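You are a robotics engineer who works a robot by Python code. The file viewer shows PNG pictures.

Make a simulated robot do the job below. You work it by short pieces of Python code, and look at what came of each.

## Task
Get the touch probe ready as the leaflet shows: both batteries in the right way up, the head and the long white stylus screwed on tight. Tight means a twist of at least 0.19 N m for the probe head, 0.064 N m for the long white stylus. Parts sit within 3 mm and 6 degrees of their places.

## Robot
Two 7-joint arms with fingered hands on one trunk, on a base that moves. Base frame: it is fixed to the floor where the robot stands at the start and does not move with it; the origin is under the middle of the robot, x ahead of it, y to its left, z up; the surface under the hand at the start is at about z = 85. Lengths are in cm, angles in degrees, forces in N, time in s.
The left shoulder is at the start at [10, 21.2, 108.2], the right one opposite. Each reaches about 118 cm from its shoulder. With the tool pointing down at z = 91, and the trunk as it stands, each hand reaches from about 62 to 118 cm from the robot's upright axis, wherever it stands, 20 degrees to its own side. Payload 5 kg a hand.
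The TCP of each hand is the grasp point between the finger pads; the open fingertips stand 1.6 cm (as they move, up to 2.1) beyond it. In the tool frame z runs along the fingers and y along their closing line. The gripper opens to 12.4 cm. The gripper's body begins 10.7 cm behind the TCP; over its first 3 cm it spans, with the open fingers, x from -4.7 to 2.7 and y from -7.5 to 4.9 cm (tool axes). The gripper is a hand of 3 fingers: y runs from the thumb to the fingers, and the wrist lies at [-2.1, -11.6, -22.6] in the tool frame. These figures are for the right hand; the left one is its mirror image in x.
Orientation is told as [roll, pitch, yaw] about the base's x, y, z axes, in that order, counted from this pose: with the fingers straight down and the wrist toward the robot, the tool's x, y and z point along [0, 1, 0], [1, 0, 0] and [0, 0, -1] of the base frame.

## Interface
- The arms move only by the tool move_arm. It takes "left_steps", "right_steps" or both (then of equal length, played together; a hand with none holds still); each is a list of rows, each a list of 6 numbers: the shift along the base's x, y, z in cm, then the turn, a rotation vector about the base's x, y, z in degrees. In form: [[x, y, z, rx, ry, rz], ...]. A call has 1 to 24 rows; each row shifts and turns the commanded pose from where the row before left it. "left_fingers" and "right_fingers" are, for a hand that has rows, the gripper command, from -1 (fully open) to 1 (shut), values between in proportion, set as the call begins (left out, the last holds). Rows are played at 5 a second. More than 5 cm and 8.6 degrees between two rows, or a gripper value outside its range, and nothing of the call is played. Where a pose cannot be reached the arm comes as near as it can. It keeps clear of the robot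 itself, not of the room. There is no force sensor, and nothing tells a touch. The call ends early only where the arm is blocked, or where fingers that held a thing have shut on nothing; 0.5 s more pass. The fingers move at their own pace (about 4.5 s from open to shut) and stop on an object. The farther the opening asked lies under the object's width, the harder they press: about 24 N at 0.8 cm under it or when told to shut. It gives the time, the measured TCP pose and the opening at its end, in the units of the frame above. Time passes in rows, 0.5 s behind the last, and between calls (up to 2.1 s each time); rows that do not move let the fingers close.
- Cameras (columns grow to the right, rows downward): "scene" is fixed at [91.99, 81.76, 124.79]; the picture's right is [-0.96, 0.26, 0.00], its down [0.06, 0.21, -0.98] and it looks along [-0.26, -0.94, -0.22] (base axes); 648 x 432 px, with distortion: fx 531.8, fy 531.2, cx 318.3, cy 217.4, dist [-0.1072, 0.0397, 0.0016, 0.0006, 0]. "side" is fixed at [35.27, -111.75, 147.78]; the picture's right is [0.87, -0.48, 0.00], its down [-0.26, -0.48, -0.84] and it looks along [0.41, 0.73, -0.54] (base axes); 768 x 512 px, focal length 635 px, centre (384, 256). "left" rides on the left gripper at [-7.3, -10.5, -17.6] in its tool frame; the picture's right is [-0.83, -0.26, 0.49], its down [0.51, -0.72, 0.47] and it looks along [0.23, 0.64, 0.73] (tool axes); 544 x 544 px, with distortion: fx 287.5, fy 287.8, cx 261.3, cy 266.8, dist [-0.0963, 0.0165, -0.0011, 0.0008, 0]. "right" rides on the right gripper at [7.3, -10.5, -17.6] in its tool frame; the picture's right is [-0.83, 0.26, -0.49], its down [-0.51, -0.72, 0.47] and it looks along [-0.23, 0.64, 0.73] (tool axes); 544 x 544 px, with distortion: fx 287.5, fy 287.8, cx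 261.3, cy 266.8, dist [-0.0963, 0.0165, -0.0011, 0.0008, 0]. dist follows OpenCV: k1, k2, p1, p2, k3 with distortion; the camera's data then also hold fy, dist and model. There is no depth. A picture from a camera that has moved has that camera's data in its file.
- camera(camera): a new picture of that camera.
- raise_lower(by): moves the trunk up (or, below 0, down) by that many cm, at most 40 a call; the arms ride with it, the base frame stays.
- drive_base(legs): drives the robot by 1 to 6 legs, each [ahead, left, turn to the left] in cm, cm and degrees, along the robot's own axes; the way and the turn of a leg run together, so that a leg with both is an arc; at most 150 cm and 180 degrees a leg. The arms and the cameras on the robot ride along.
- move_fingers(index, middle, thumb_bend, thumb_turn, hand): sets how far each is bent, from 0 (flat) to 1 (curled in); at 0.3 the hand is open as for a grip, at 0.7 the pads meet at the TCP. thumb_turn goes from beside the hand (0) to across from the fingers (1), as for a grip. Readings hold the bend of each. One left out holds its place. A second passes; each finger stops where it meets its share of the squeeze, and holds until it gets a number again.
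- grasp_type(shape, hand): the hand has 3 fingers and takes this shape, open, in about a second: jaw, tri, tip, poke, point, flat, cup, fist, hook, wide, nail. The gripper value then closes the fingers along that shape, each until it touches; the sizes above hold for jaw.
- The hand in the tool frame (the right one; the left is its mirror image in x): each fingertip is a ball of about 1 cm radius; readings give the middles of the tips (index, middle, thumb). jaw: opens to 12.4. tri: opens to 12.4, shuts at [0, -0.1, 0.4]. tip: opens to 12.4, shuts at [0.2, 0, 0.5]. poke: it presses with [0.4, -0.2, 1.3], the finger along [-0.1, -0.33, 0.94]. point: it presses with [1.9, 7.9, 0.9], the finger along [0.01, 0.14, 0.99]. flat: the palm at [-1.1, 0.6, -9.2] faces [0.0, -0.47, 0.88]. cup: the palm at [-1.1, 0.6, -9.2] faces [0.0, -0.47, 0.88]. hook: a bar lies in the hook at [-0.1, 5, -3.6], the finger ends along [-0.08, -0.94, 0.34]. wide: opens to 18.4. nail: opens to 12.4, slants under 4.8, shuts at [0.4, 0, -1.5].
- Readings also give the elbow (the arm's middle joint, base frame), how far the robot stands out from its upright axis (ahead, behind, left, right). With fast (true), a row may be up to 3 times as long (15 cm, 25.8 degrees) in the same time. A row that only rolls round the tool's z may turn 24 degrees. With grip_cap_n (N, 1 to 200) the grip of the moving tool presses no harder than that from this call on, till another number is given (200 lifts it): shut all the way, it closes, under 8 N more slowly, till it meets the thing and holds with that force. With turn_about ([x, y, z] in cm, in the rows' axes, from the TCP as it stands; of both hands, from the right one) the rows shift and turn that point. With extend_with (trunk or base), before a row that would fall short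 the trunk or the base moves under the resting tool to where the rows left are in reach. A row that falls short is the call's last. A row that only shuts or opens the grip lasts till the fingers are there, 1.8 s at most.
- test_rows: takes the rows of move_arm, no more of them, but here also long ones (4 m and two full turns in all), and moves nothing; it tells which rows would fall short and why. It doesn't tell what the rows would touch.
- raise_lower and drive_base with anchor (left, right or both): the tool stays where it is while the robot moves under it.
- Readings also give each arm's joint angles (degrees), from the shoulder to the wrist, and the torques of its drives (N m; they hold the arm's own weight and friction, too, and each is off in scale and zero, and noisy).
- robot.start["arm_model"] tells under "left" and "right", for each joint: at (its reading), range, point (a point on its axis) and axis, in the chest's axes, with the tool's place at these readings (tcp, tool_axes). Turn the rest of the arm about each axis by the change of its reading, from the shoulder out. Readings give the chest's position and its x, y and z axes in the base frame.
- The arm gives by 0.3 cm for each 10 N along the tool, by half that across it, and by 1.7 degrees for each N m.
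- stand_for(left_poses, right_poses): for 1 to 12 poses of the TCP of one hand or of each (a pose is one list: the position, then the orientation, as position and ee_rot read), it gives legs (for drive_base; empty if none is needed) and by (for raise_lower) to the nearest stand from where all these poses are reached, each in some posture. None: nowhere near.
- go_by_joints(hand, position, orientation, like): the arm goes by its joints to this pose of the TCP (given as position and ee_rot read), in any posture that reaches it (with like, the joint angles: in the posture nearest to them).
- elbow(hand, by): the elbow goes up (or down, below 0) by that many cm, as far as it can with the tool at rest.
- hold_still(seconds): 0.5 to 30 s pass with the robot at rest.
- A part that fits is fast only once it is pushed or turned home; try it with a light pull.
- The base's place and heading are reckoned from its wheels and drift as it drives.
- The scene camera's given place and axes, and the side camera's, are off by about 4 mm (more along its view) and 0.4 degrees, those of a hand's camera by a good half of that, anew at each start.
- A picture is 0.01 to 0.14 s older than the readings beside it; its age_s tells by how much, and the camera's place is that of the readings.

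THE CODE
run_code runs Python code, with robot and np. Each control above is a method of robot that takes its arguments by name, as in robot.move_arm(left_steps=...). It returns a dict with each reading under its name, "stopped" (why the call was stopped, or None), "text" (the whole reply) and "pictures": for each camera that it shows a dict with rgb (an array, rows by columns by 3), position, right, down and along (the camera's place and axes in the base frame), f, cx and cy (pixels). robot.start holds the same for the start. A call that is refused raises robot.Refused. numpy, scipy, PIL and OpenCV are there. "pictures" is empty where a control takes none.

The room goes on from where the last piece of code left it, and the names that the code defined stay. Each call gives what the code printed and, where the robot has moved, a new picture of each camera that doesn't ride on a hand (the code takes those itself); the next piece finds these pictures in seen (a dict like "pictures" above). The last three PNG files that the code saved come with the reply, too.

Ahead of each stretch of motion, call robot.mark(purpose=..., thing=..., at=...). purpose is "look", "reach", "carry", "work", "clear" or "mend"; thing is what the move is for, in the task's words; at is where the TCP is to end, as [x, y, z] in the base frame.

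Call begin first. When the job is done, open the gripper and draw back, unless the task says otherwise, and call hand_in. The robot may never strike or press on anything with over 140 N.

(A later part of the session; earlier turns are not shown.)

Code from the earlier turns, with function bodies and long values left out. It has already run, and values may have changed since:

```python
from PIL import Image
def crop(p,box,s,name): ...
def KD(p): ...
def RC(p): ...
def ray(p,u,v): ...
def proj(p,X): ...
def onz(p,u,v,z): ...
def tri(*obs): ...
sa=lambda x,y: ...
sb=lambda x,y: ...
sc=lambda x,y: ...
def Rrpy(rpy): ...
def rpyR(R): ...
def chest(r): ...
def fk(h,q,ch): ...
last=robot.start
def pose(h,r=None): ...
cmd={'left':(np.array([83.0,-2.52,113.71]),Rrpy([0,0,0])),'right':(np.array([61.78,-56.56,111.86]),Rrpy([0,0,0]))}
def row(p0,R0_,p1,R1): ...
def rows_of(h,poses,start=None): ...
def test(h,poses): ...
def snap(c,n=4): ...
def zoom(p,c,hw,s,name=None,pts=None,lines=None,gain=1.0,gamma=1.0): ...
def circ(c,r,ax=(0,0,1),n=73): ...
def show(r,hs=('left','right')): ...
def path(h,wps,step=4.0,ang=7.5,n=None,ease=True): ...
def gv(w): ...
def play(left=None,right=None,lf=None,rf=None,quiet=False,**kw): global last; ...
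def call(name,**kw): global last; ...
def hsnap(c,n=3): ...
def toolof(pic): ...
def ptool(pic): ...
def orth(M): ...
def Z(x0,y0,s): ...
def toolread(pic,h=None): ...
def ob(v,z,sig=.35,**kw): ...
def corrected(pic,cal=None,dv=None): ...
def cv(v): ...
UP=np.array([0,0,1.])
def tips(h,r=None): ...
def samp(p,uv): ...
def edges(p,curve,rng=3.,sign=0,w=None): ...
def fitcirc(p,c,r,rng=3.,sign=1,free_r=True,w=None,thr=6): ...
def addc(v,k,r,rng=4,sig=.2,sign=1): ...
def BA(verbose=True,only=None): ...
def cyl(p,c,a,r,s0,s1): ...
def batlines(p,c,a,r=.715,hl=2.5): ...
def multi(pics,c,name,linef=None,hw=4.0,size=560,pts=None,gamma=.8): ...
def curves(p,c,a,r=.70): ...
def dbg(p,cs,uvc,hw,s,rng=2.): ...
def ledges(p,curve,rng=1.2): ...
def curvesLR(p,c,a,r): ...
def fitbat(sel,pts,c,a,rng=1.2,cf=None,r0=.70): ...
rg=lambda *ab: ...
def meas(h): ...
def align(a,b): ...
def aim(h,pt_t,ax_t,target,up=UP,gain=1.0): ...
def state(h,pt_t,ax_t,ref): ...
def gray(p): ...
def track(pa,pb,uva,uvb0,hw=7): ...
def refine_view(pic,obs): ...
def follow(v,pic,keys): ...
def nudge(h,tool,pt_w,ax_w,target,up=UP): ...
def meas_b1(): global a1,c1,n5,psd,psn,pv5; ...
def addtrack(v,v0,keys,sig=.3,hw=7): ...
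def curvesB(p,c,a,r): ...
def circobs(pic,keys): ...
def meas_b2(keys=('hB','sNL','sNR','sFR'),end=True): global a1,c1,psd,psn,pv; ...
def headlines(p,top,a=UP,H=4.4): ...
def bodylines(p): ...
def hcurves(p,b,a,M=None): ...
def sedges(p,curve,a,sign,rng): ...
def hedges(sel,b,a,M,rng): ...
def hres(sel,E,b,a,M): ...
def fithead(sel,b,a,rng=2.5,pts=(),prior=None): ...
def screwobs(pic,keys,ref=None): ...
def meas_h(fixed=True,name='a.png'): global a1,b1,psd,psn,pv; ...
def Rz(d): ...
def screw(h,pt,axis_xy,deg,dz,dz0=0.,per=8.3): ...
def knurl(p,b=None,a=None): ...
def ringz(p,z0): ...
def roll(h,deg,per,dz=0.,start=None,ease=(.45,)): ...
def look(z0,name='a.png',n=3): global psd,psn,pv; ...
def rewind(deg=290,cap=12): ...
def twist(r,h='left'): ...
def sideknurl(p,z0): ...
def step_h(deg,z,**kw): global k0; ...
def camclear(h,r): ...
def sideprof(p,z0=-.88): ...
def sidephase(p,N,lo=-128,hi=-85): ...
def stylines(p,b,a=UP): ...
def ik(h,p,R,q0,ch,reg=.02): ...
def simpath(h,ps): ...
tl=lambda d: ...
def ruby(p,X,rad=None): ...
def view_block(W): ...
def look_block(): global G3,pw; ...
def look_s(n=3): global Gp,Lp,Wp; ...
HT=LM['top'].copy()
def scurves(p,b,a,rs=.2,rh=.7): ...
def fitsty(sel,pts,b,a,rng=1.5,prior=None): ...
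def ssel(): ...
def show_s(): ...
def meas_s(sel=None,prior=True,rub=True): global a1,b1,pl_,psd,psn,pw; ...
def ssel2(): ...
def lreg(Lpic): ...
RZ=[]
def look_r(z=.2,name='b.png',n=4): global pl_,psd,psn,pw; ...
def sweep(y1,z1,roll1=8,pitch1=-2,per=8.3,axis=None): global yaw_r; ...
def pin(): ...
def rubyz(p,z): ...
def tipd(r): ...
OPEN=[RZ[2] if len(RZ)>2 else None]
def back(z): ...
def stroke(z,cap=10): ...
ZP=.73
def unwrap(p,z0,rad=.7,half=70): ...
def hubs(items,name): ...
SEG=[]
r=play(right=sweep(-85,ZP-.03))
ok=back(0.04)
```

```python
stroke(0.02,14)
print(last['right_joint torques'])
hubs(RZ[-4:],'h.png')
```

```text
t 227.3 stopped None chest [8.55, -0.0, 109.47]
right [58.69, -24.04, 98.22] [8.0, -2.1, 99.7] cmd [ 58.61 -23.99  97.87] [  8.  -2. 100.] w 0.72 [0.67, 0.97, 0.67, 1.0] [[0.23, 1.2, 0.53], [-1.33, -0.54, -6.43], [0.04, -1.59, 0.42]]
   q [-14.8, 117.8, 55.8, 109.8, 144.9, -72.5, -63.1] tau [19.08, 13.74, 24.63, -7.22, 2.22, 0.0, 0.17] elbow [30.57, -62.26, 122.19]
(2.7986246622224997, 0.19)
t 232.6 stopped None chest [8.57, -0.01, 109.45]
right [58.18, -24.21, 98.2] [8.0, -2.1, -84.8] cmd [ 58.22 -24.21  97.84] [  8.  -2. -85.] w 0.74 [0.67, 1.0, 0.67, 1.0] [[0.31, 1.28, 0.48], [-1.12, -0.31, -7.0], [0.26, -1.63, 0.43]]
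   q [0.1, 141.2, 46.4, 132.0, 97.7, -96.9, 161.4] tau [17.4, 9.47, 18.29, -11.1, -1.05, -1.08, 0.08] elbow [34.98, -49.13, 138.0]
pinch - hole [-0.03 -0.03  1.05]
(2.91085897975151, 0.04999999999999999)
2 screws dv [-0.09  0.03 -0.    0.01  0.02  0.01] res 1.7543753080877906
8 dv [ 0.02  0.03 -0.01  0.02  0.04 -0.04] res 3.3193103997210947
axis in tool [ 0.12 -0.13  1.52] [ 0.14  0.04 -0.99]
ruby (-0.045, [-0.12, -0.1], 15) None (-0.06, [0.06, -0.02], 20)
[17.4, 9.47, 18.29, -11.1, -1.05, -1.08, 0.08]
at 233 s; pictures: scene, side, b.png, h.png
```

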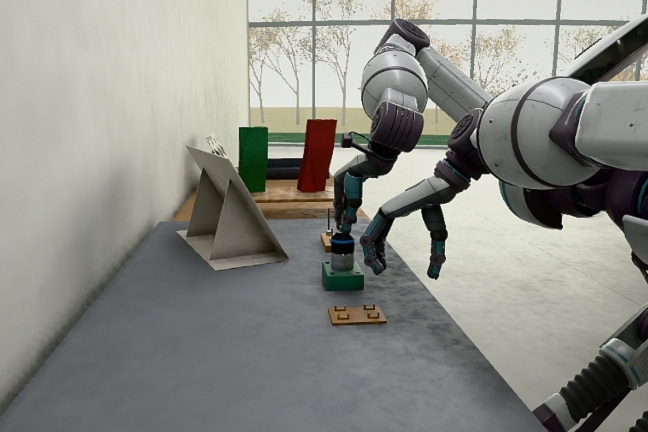

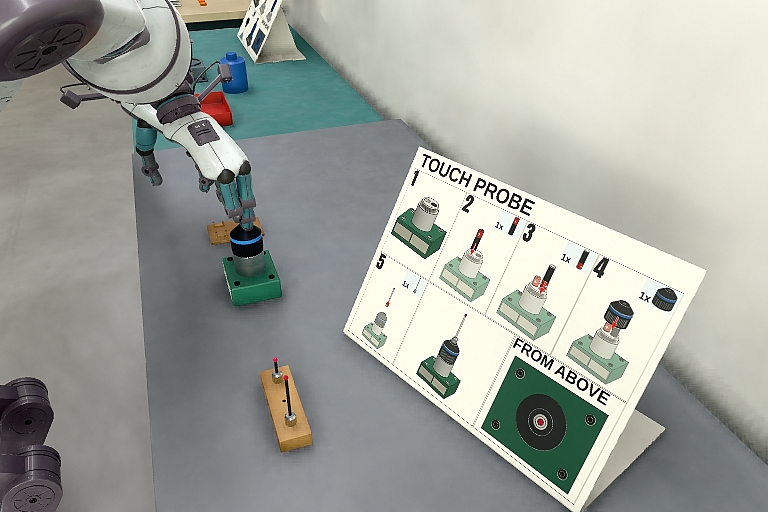

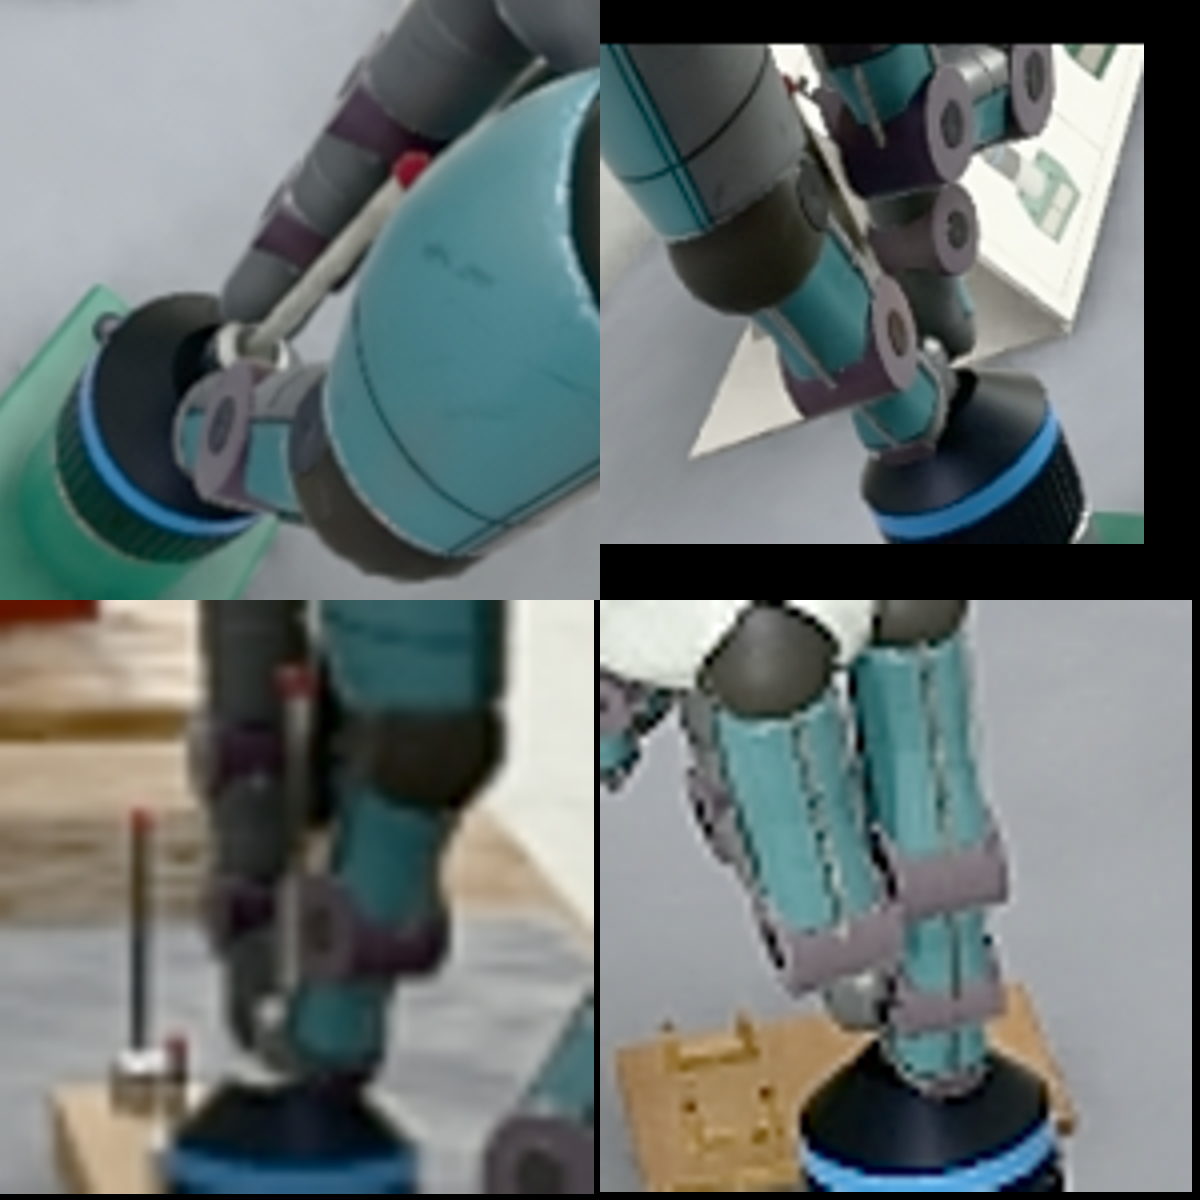

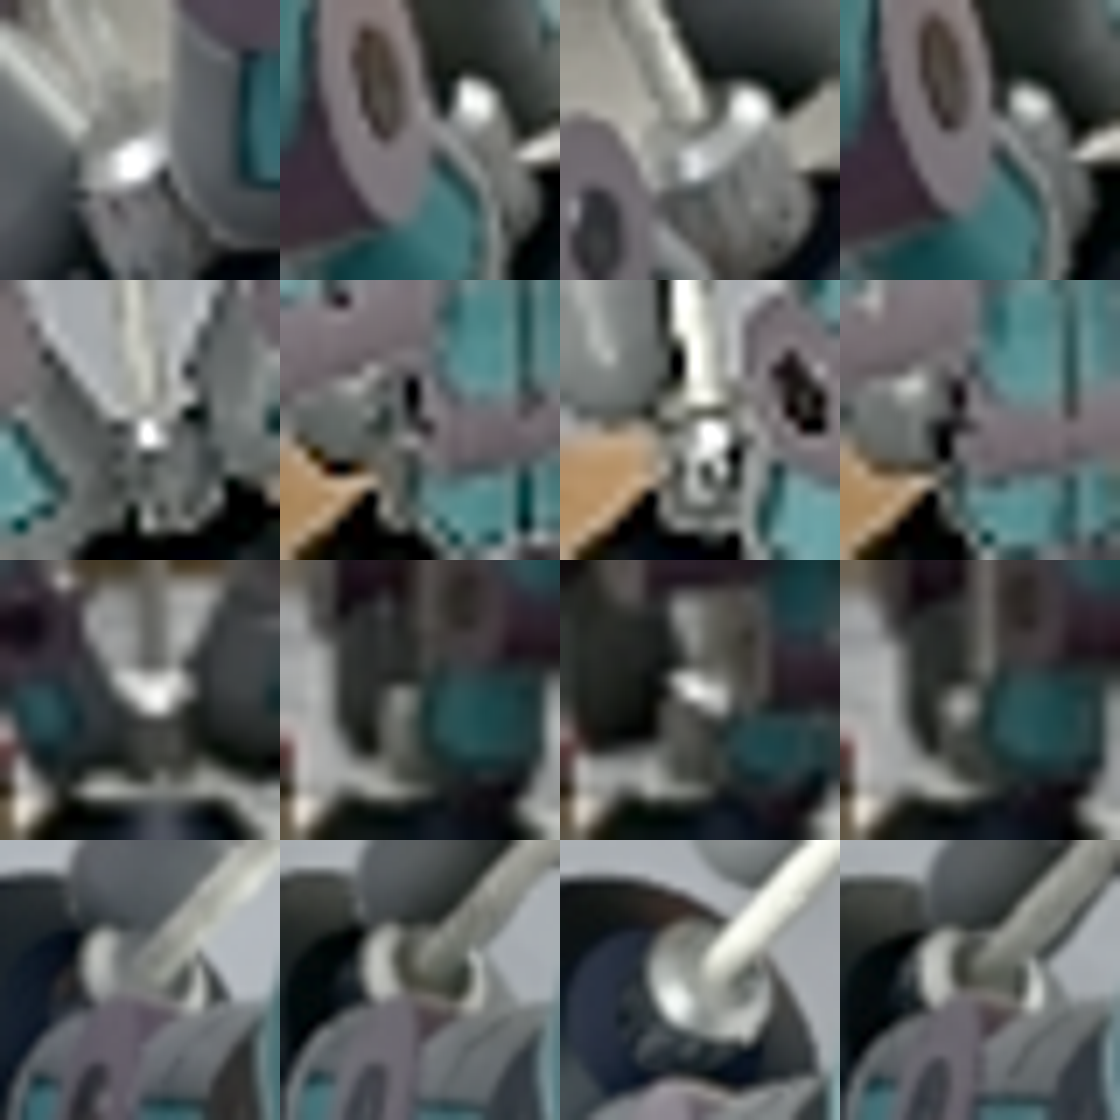

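```python
ok=back(0.0);print(ok)
for it in OPEN[-4:]: print(it[0],it[1])
hubs(OPEN[-5:],'h.png')
```

```text
pinch - hole [-0.02 -0.1   1.16]
2 screws dv [ 0.03  0.11  0.02  0.02 -0.01  0.  ] res 2.2036168491182693
7 dv [ 0.02  0.04 -0.    0.06  0.   -0.01] res 4.631470437071528
axis in tool [-0.01 -0.15  1.64] [ 0.14  0.03 -0.99]
ruby (-0.028, [-0.04, -0.03], 55) None None
True
197.1 ((0.124, [-0.06, -0.05], 65), None, None)
211.1 ((0.068, [-0.05, -0.04], 58), None, None)
225.8 ((0.035, [-0.03, -0.03], 56), None, None)
239.5 ((-0.028, [-0.04, -0.03], 55), None, None)
at 240 s; pictures: scene, side, a.png, h.png
```

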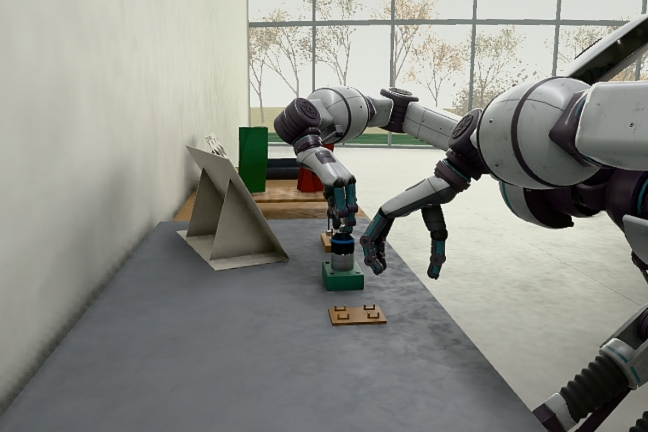

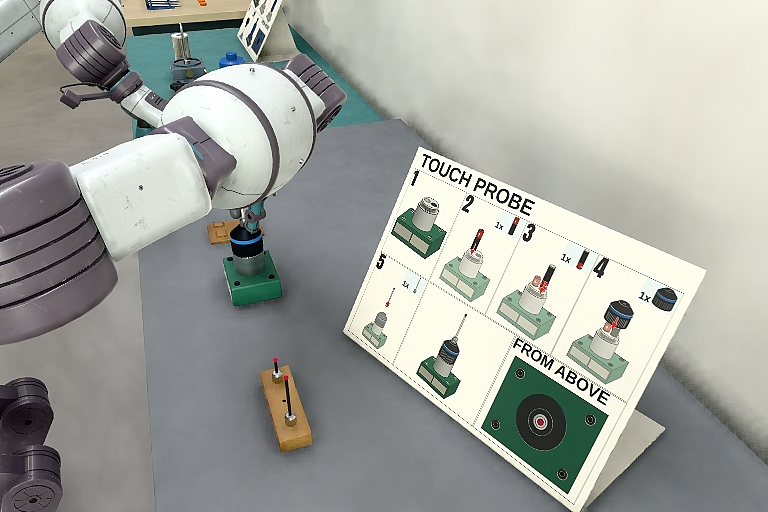

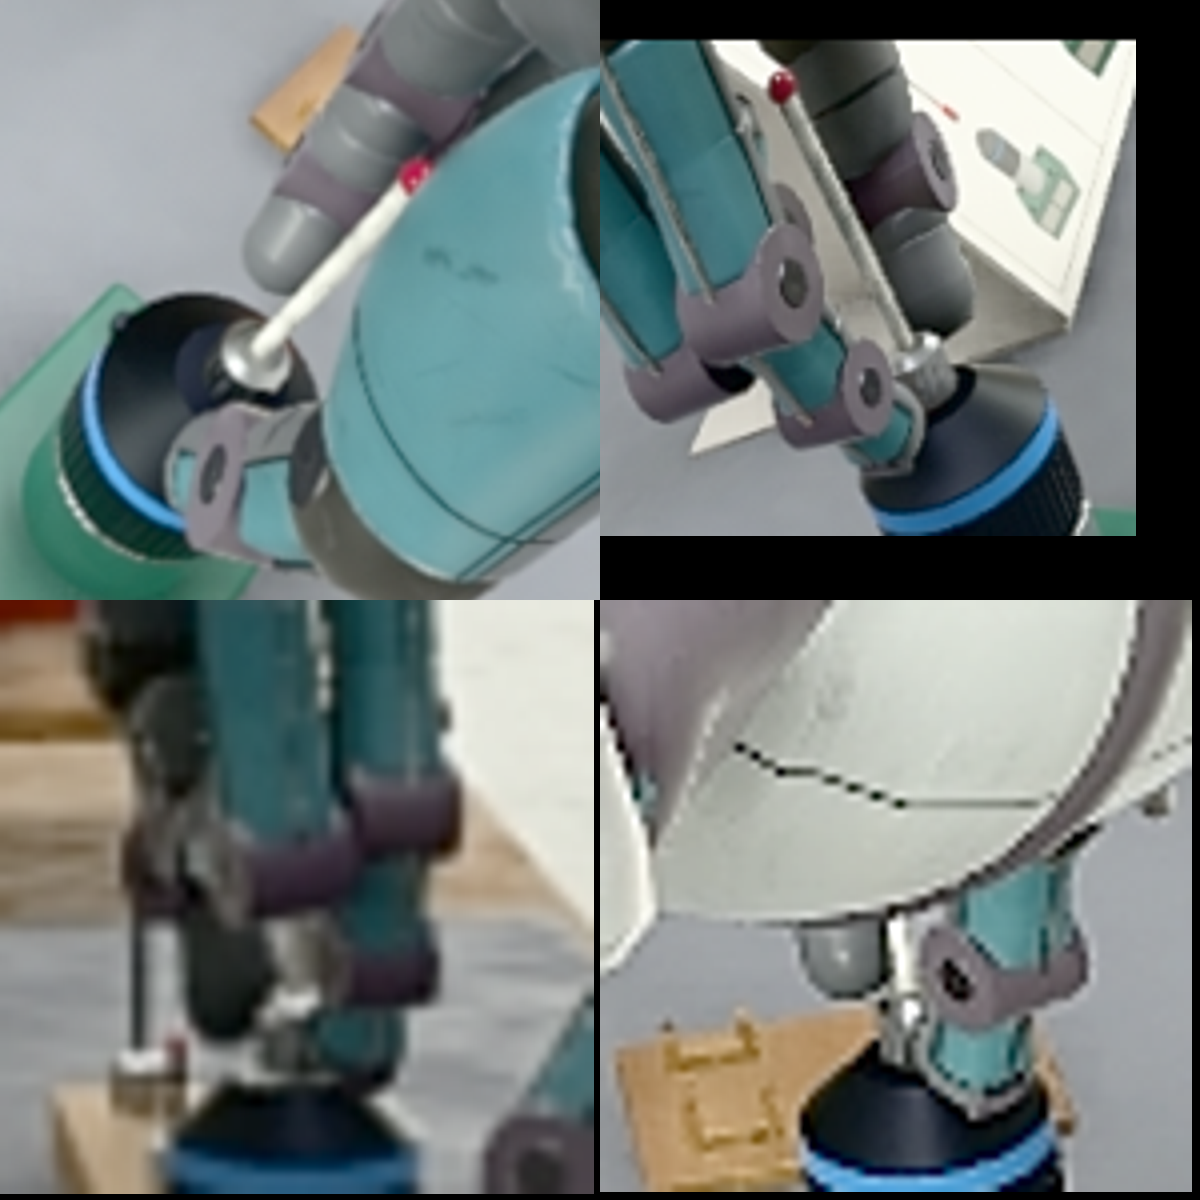

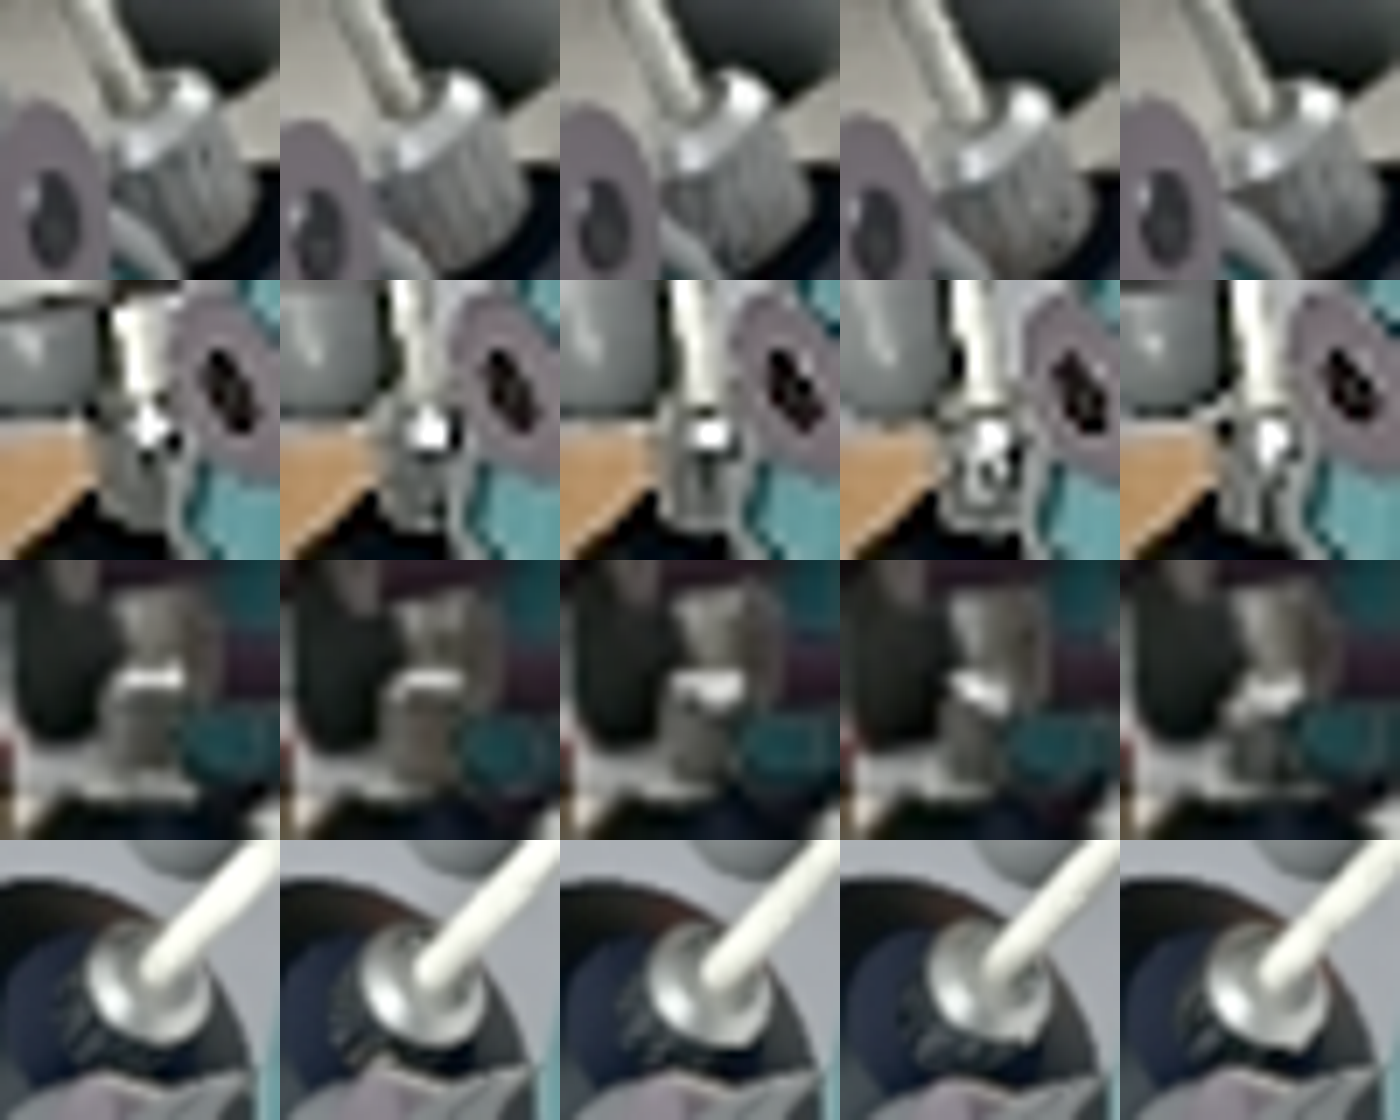

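```python
stroke(-0.05,14)
print(last['right_joint torques'])
hubs(RZ[-5:],'h.png')
```

```text
t 241.4 stopped None chest [8.56, -0.0, 109.47]
right [58.58, -23.92, 98.2] [8.0, -1.8, 99.8] cmd [ 58.61 -23.99  97.87] [  8.  -2. 100.] w 0.86 [0.67, 0.97, 0.66, 1.0] [[0.4, 1.19, 0.51], [-1.17, -0.51, -6.49], [0.02, -1.58, 0.3]]
   q [-15.8, 117.6, 57.4, 109.9, 144.2, -73.1, -62.4] tau [18.78, 13.58, 24.94, -7.03, 1.98, 0.22, 0.13] elbow [30.7, -62.4, 121.86]
(2.8038188243893365, 0.38)
t 246.7 stopped None chest [8.56, -0.04, 109.46]
right [58.07, -24.18, 98.22] [8.3, -2.0, -85.1] cmd [ 58.22 -24.21  97.84] [  8.  -2. -85.] w 0.9 [0.67, 1.0, 0.66, 1.0] [[0.31, 1.33, 0.44], [-1.24, -0.31, -7.16], [0.09, -1.65, 0.29]]
   q [0.9, 141.9, 45.6, 131.8, 98.1, -96.0, 161.6] tau [17.23, 10.1, 18.62, -10.06, -0.36, -0.94, 0.06] elbow [34.87, -48.68, 138.64]
pinch - hole [-0.08  0.01  1.11]
(2.991872323479062, 0.22)
2 screws dv [ 0.03  0.03 -0.01  0.01 -0.01  0.  ] res 0.523194255146826
9 dv [ 0.01  0.04  0.    0.04  0.01 -0.05] res 2.788481804694243
axis in tool [ 0.02 -0.1   1.63] [ 0.14  0.03 -0.99]
ruby (-0.027, [-0.09, -0.07], 24) None (-0.042, [0.06, -0.02], 14)
[17.23, 10.1, 18.62, -10.06, -0.36, -0.94, 0.06]
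at 247 s; pictures: scene, side, b.png, h.png
```

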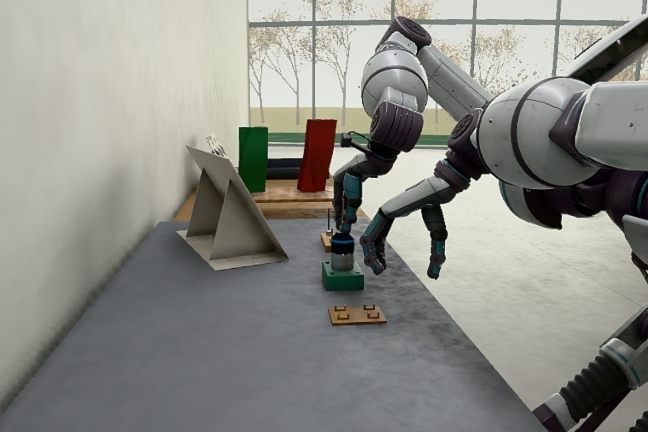

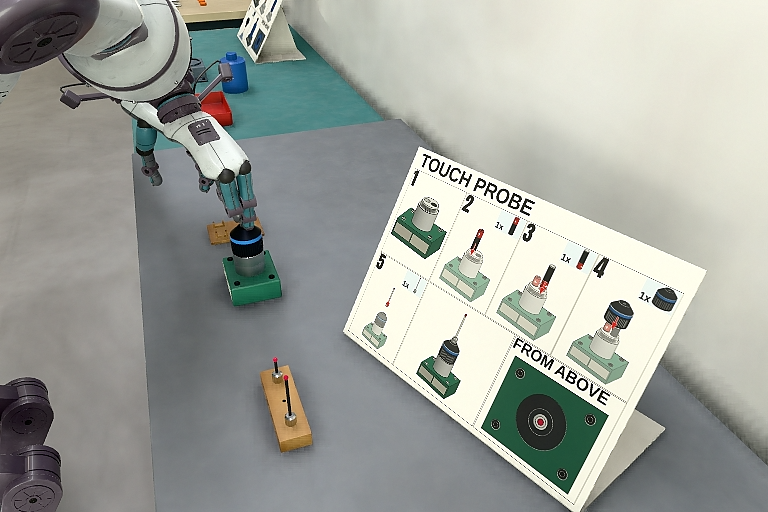

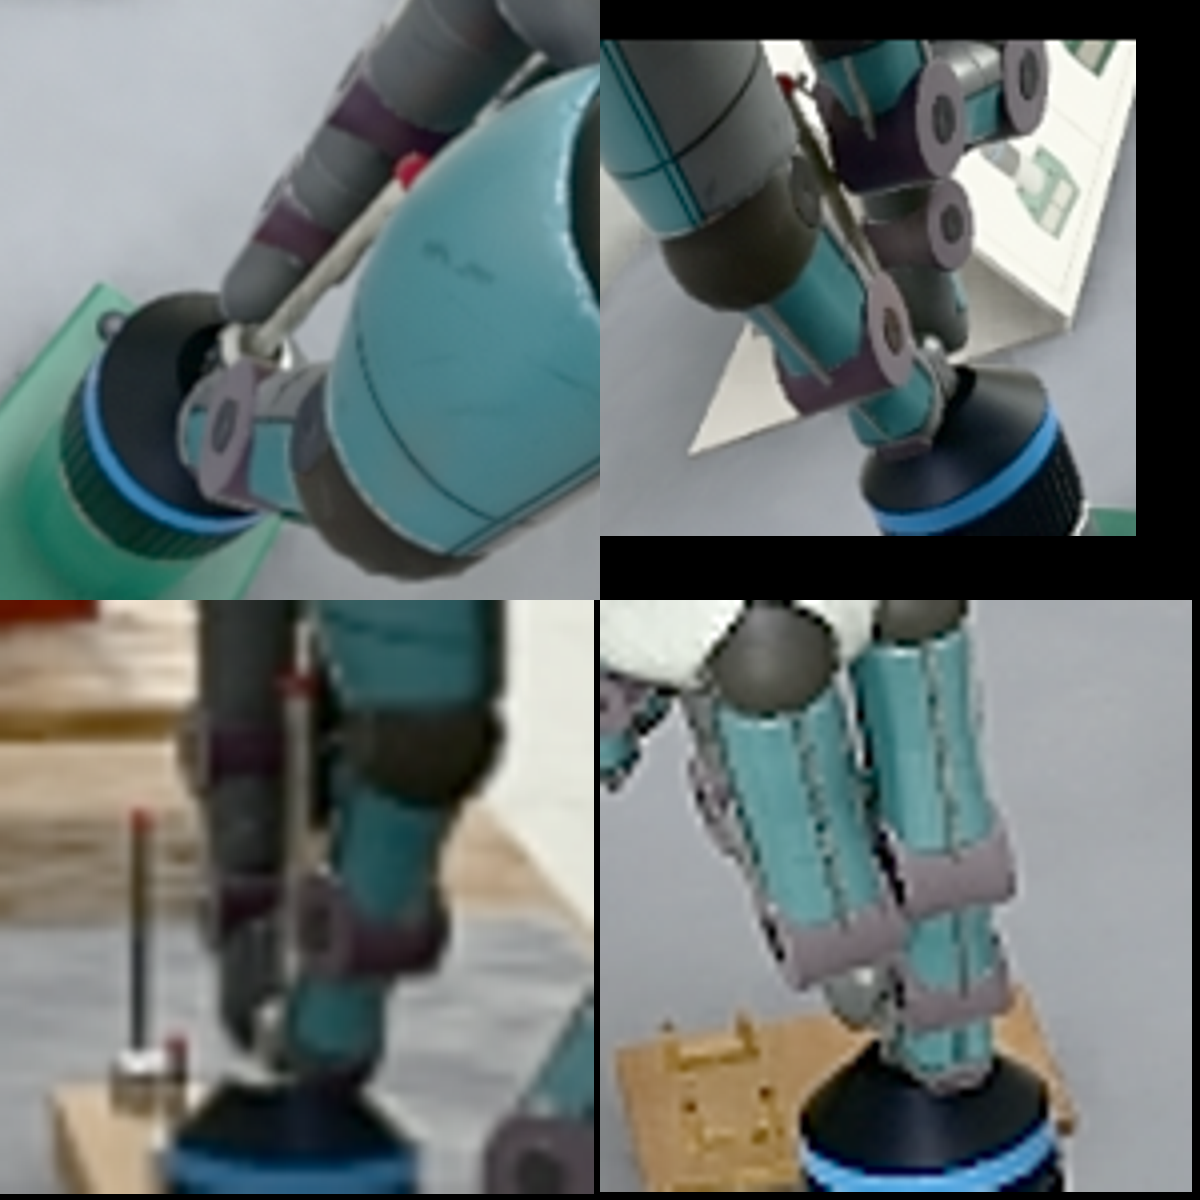

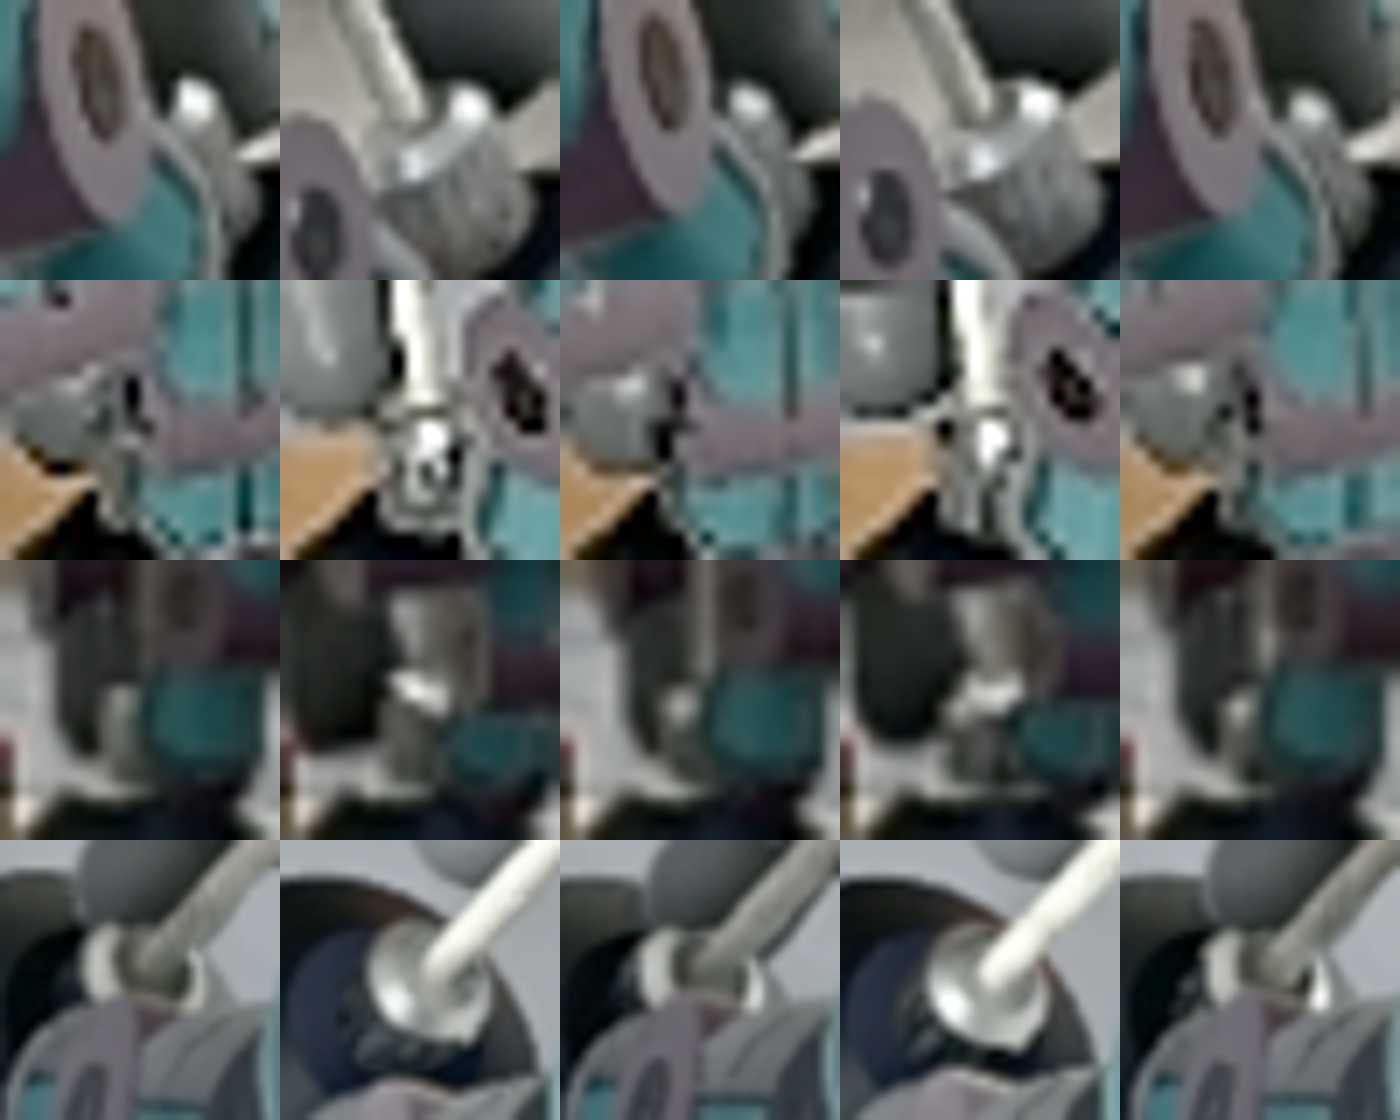

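```python
ok=back(-0.05);print(ok)
for it in OPEN[-4:]: print(it[0],it[1])
hubs(OPEN[-5:],'h.png')
```

```text
pinch - hole [-0.08  0.05  1.04]
2 screws dv [ 0.01  0.03  0.01  0.01 -0.   -0.  ] res 0.6502275610717773
7 dv [-0.    0.05  0.02  0.04  0.02 -0.06] res 6.470112556963178
axis in tool [-0.07 -0.23  1.55] [ 0.14  0.03 -0.99]
ruby (-0.043, [-0.04, -0.03], 59) None None
True
211.1 ((0.068, [-0.05, -0.04], 58), None, None)
225.8 ((0.035, [-0.03, -0.03], 56), None, None)
239.5 ((-0.028, [-0.04, -0.03], 55), None, None)
253.6 ((-0.043, [-0.04, -0.03], 59), None, None)
at 254 s; pictures: scene, side, a.png, h.png
```

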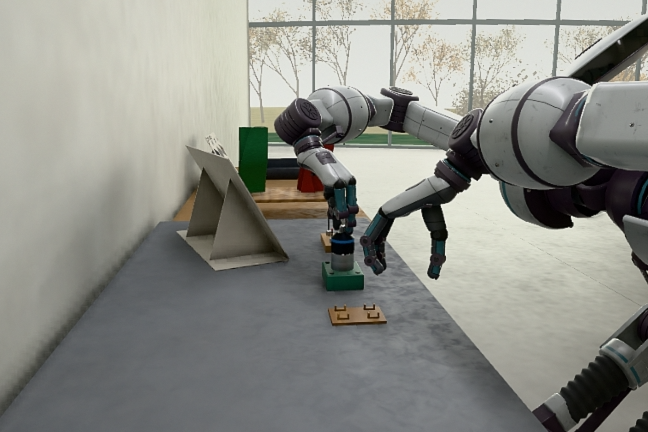

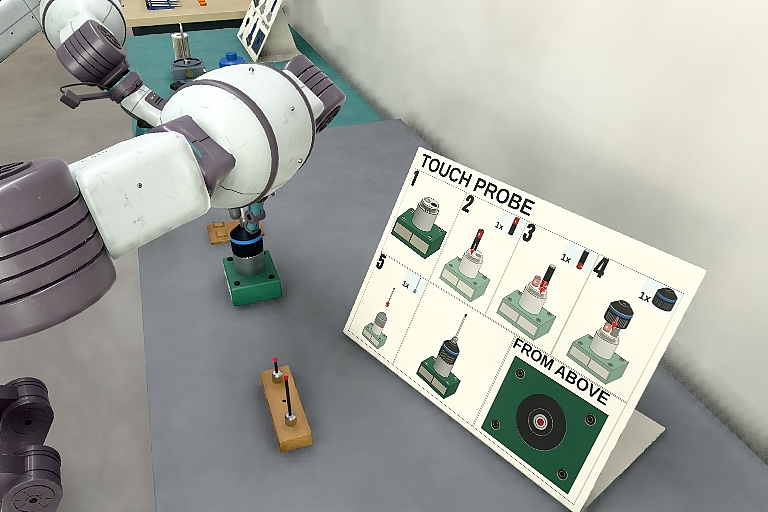

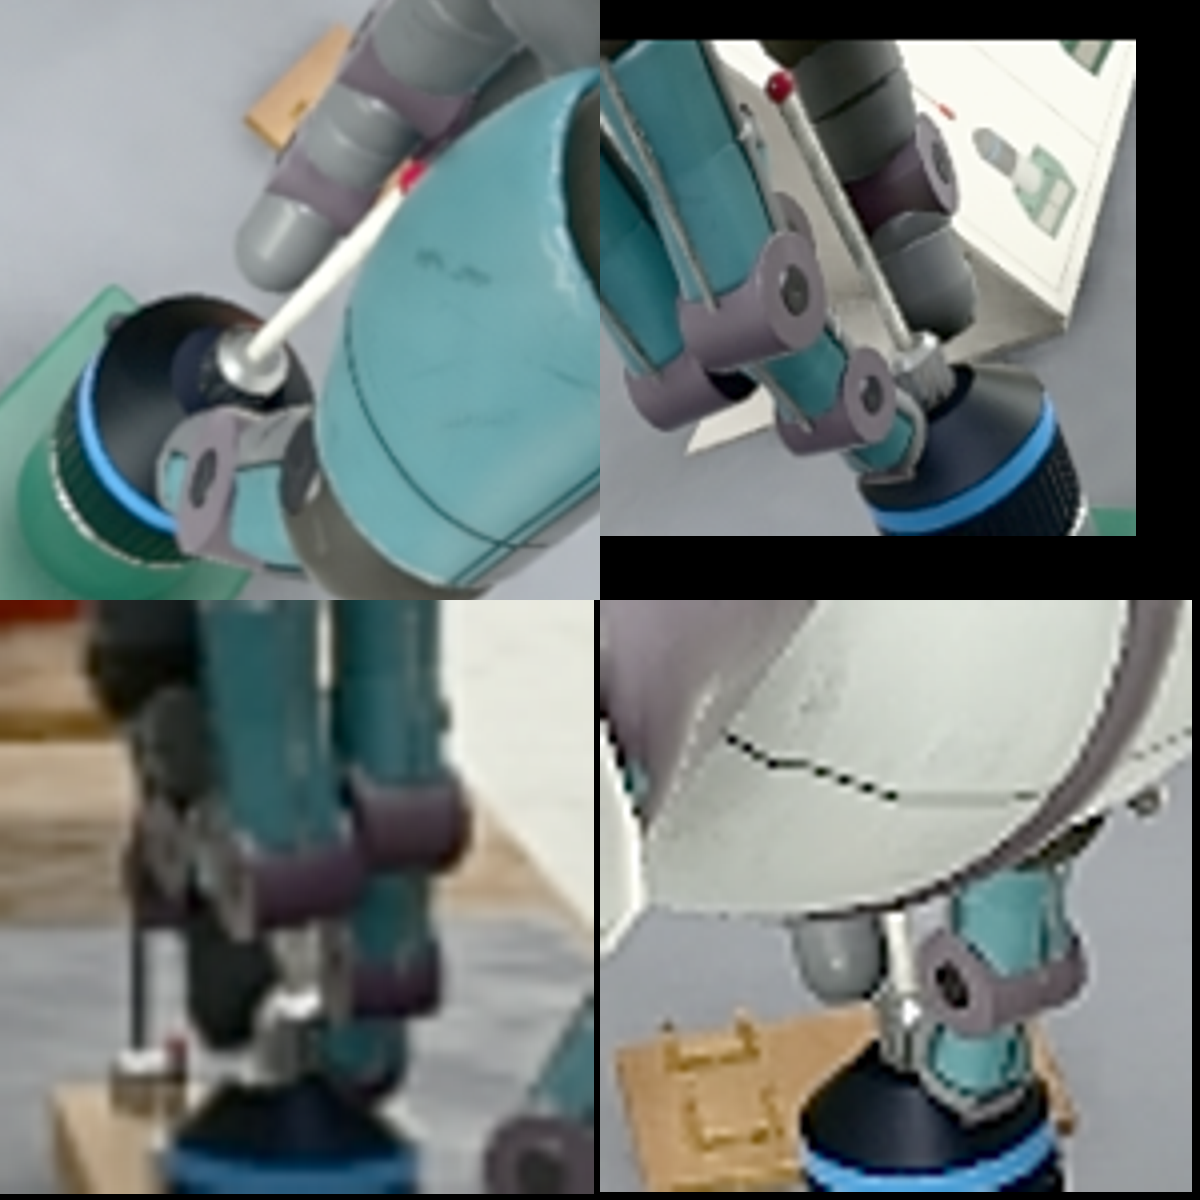

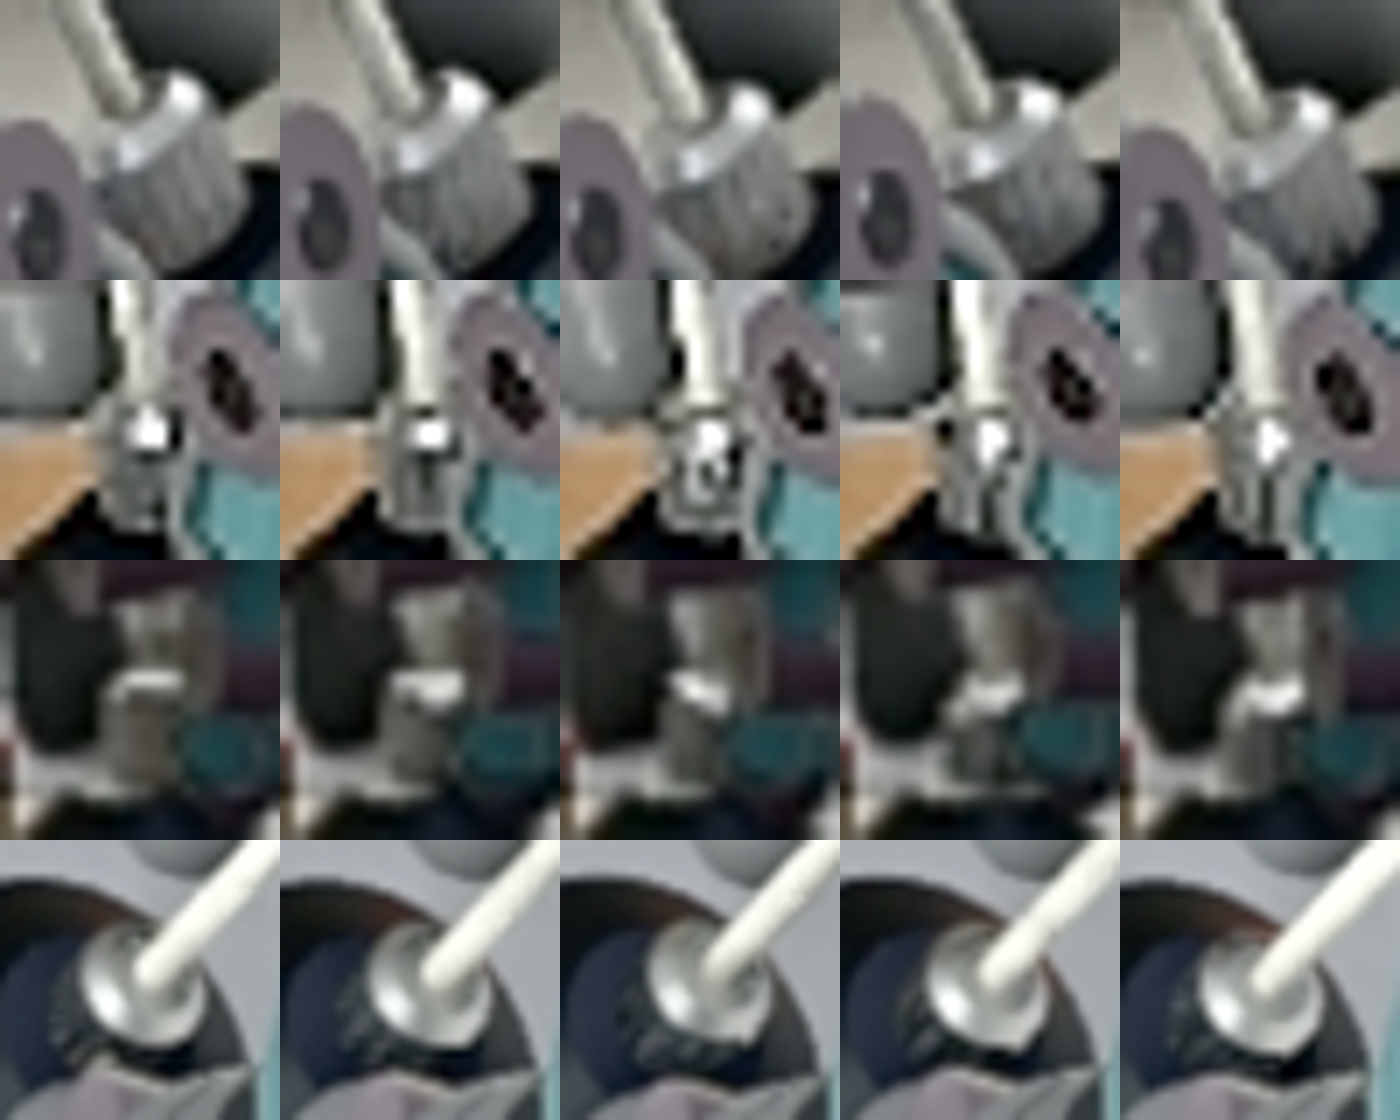

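```python
r=play(right=[cmd['right']],rf=1,grip_cap_n=14);d=tipd(r);print(d)
if 2.55<d[0]<3.3:
    r=play(right=sweep(-3,ZP-.02));pin();print(tipd(r));look_r(-.06,'b.png',8)
for it in RZ: print(it[0],round(it[2]['r']['right_ee_rot'][2]),it[1])
mid=[it for it in RZ if abs(it[2]['r']['right_ee_rot'][2])<40]
hubs(mid[-4:],'h.png')
```

```text
t 255.5 stopped None chest [8.56, -0.0, 109.42]
right [58.51, -23.92, 98.27] [8.0, -1.8, 99.8] cmd [ 58.61 -23.99  97.87] [  8.  -2. 100.] w 1.11 [0.67, 0.96, 0.66, 1.0] [[0.23, 1.34, 0.49], [-1.36, -0.39, -6.2], [-0.03, -1.72, 0.28]]
   q [-15.1, 117.6, 56.5, 110.1, 144.4, -72.8, -62.6] tau [18.6, 14.26, 24.7, -6.06, 1.83, 0.29, 0.19] elbow [30.87, -62.37, 122.34]
(3.078197524526326, 0.26)
t 258.7 stopped None chest [8.59, 0.02, 109.42]
right [58.42, -24.3, 98.28] [8.1, -2.0, -3.4] cmd [ 58.49 -24.32  97.85] [ 8. -2. -3.] w 0.96 [0.68, 1.0, 0.67, 1.0] [[0.3, 1.16, 0.5], [-1.29, -0.22, -7.12], [-0.09, -1.61, 0.35]]
   q [9.6, 110.0, 39.8, 139.9, 74.9, -62.1, 76.8] tau [12.49, 19.16, 21.49, -9.12, -1.85, 0.26, 0.0] elbow [20.87, -65.39, 123.78]
pinch - hole [-0.01 -0.01  1.14]
(2.801338965566288, 0.39)
3 screws dv [ 0.01  0.11 -0.02  0.01  0.    0.03] res 2.2522253408561714
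7 dv [ 0.01  0.04  0.02  0.03 -0.01 -0.03] res 2.8985157528320356
axis in tool [-0.13 -0.14  1.63] [ 0.14  0.03 -0.99]
ruby (-0.05, [0.05, 0.04], 84) (-0.198, [-0.66, 0.17], 4) (-0.005, [0.01, -0.0], 32)
133.8 -85 ((0.23, [0.05, 0.04], 26), (0.282, [-0.27, 0.07], 1), (0.224, [0.08, -0.03], 16))
135.4 -85 ((0.227, [0.02, 0.02], 37), (0.362, [-0.15, 0.04], 4), (0.244, [0.07, -0.02], 14))
140.7 100 ((0.254, [-0.04, -0.03], 62), None, None)
142.4 100 ((0.274, [-0.07, -0.06], 69), None, None)
147.7 -85 ((0.218, [-0.03, -0.03], 27), None, (0.244, [0.07, -0.02], 9))
154.6 100 ((0.226, [-0.05, -0.04], 71), None, None)
161.9 -85 ((0.218, [-0.09, -0.07], 19), None, (0.178, [0.11, -0.03], 17))
168.9 100 ((0.177, [-0.04, -0.03], 59), None, None)
176.0 -85 ((0.155, [-0.07, -0.05], 30), None, (0.163, [0.11, -0.04], 18))
182.9 100 ((0.125, [-0.04, -0.04], 57), None, None)
190.1 -85 ((0.111, [-0.07, -0.05], 30), None, (0.197, [0.13, -0.04], 12))
197.1 100 ((0.124, [-0.06, -0.05], 65), None, None)
204.1 -85 ((0.076, [-0.08, -0.07], 16), None, (-0.002, [0.11, -0.03], 13))
211.1 100 ((0.068, [-0.05, -0.04], 58), None, None)
215.1 30 ((0.062, [0.02, 0.01], 85), (0.126, [-0.01, 0.0], 36), None)
216.4 -3 ((0.07, [0.04, 0.03], 77), (-0.334, [-0.64, 0.17], 4), (0.108, [-0.01, 0.0], 30))
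218.9 -85 ((0.026, [-0.07, -0.06], 20), None, (-0.021, [0.03, -0.01], 18))
225.8 100 ((0.035, [-0.03, -0.03], 56), None, None)
232.6 -85 ((-0.045, [-0.12, -0.1], 15), None, (-0.06, [0.06, -0.02], 20))
239.5 100 ((-0.028, [-0.04, -0.03], 55), None, None)
246.7 -85 ((-0.027, [-0.09, -0.07], 24), None, (-0.042, [0.06, -0.02], 14))
253.6 100 ((-0.043, [-0.04, -0.03], 59), None, None)
258.7 -3 ((-0.05, [0.05, 0.04], 84), (-0.198, [-0.66, 0.17], 4), (-0.005, [0.01, -0.0], 32))
at 259 s; pictures: scene, side, b.png, h.png
```

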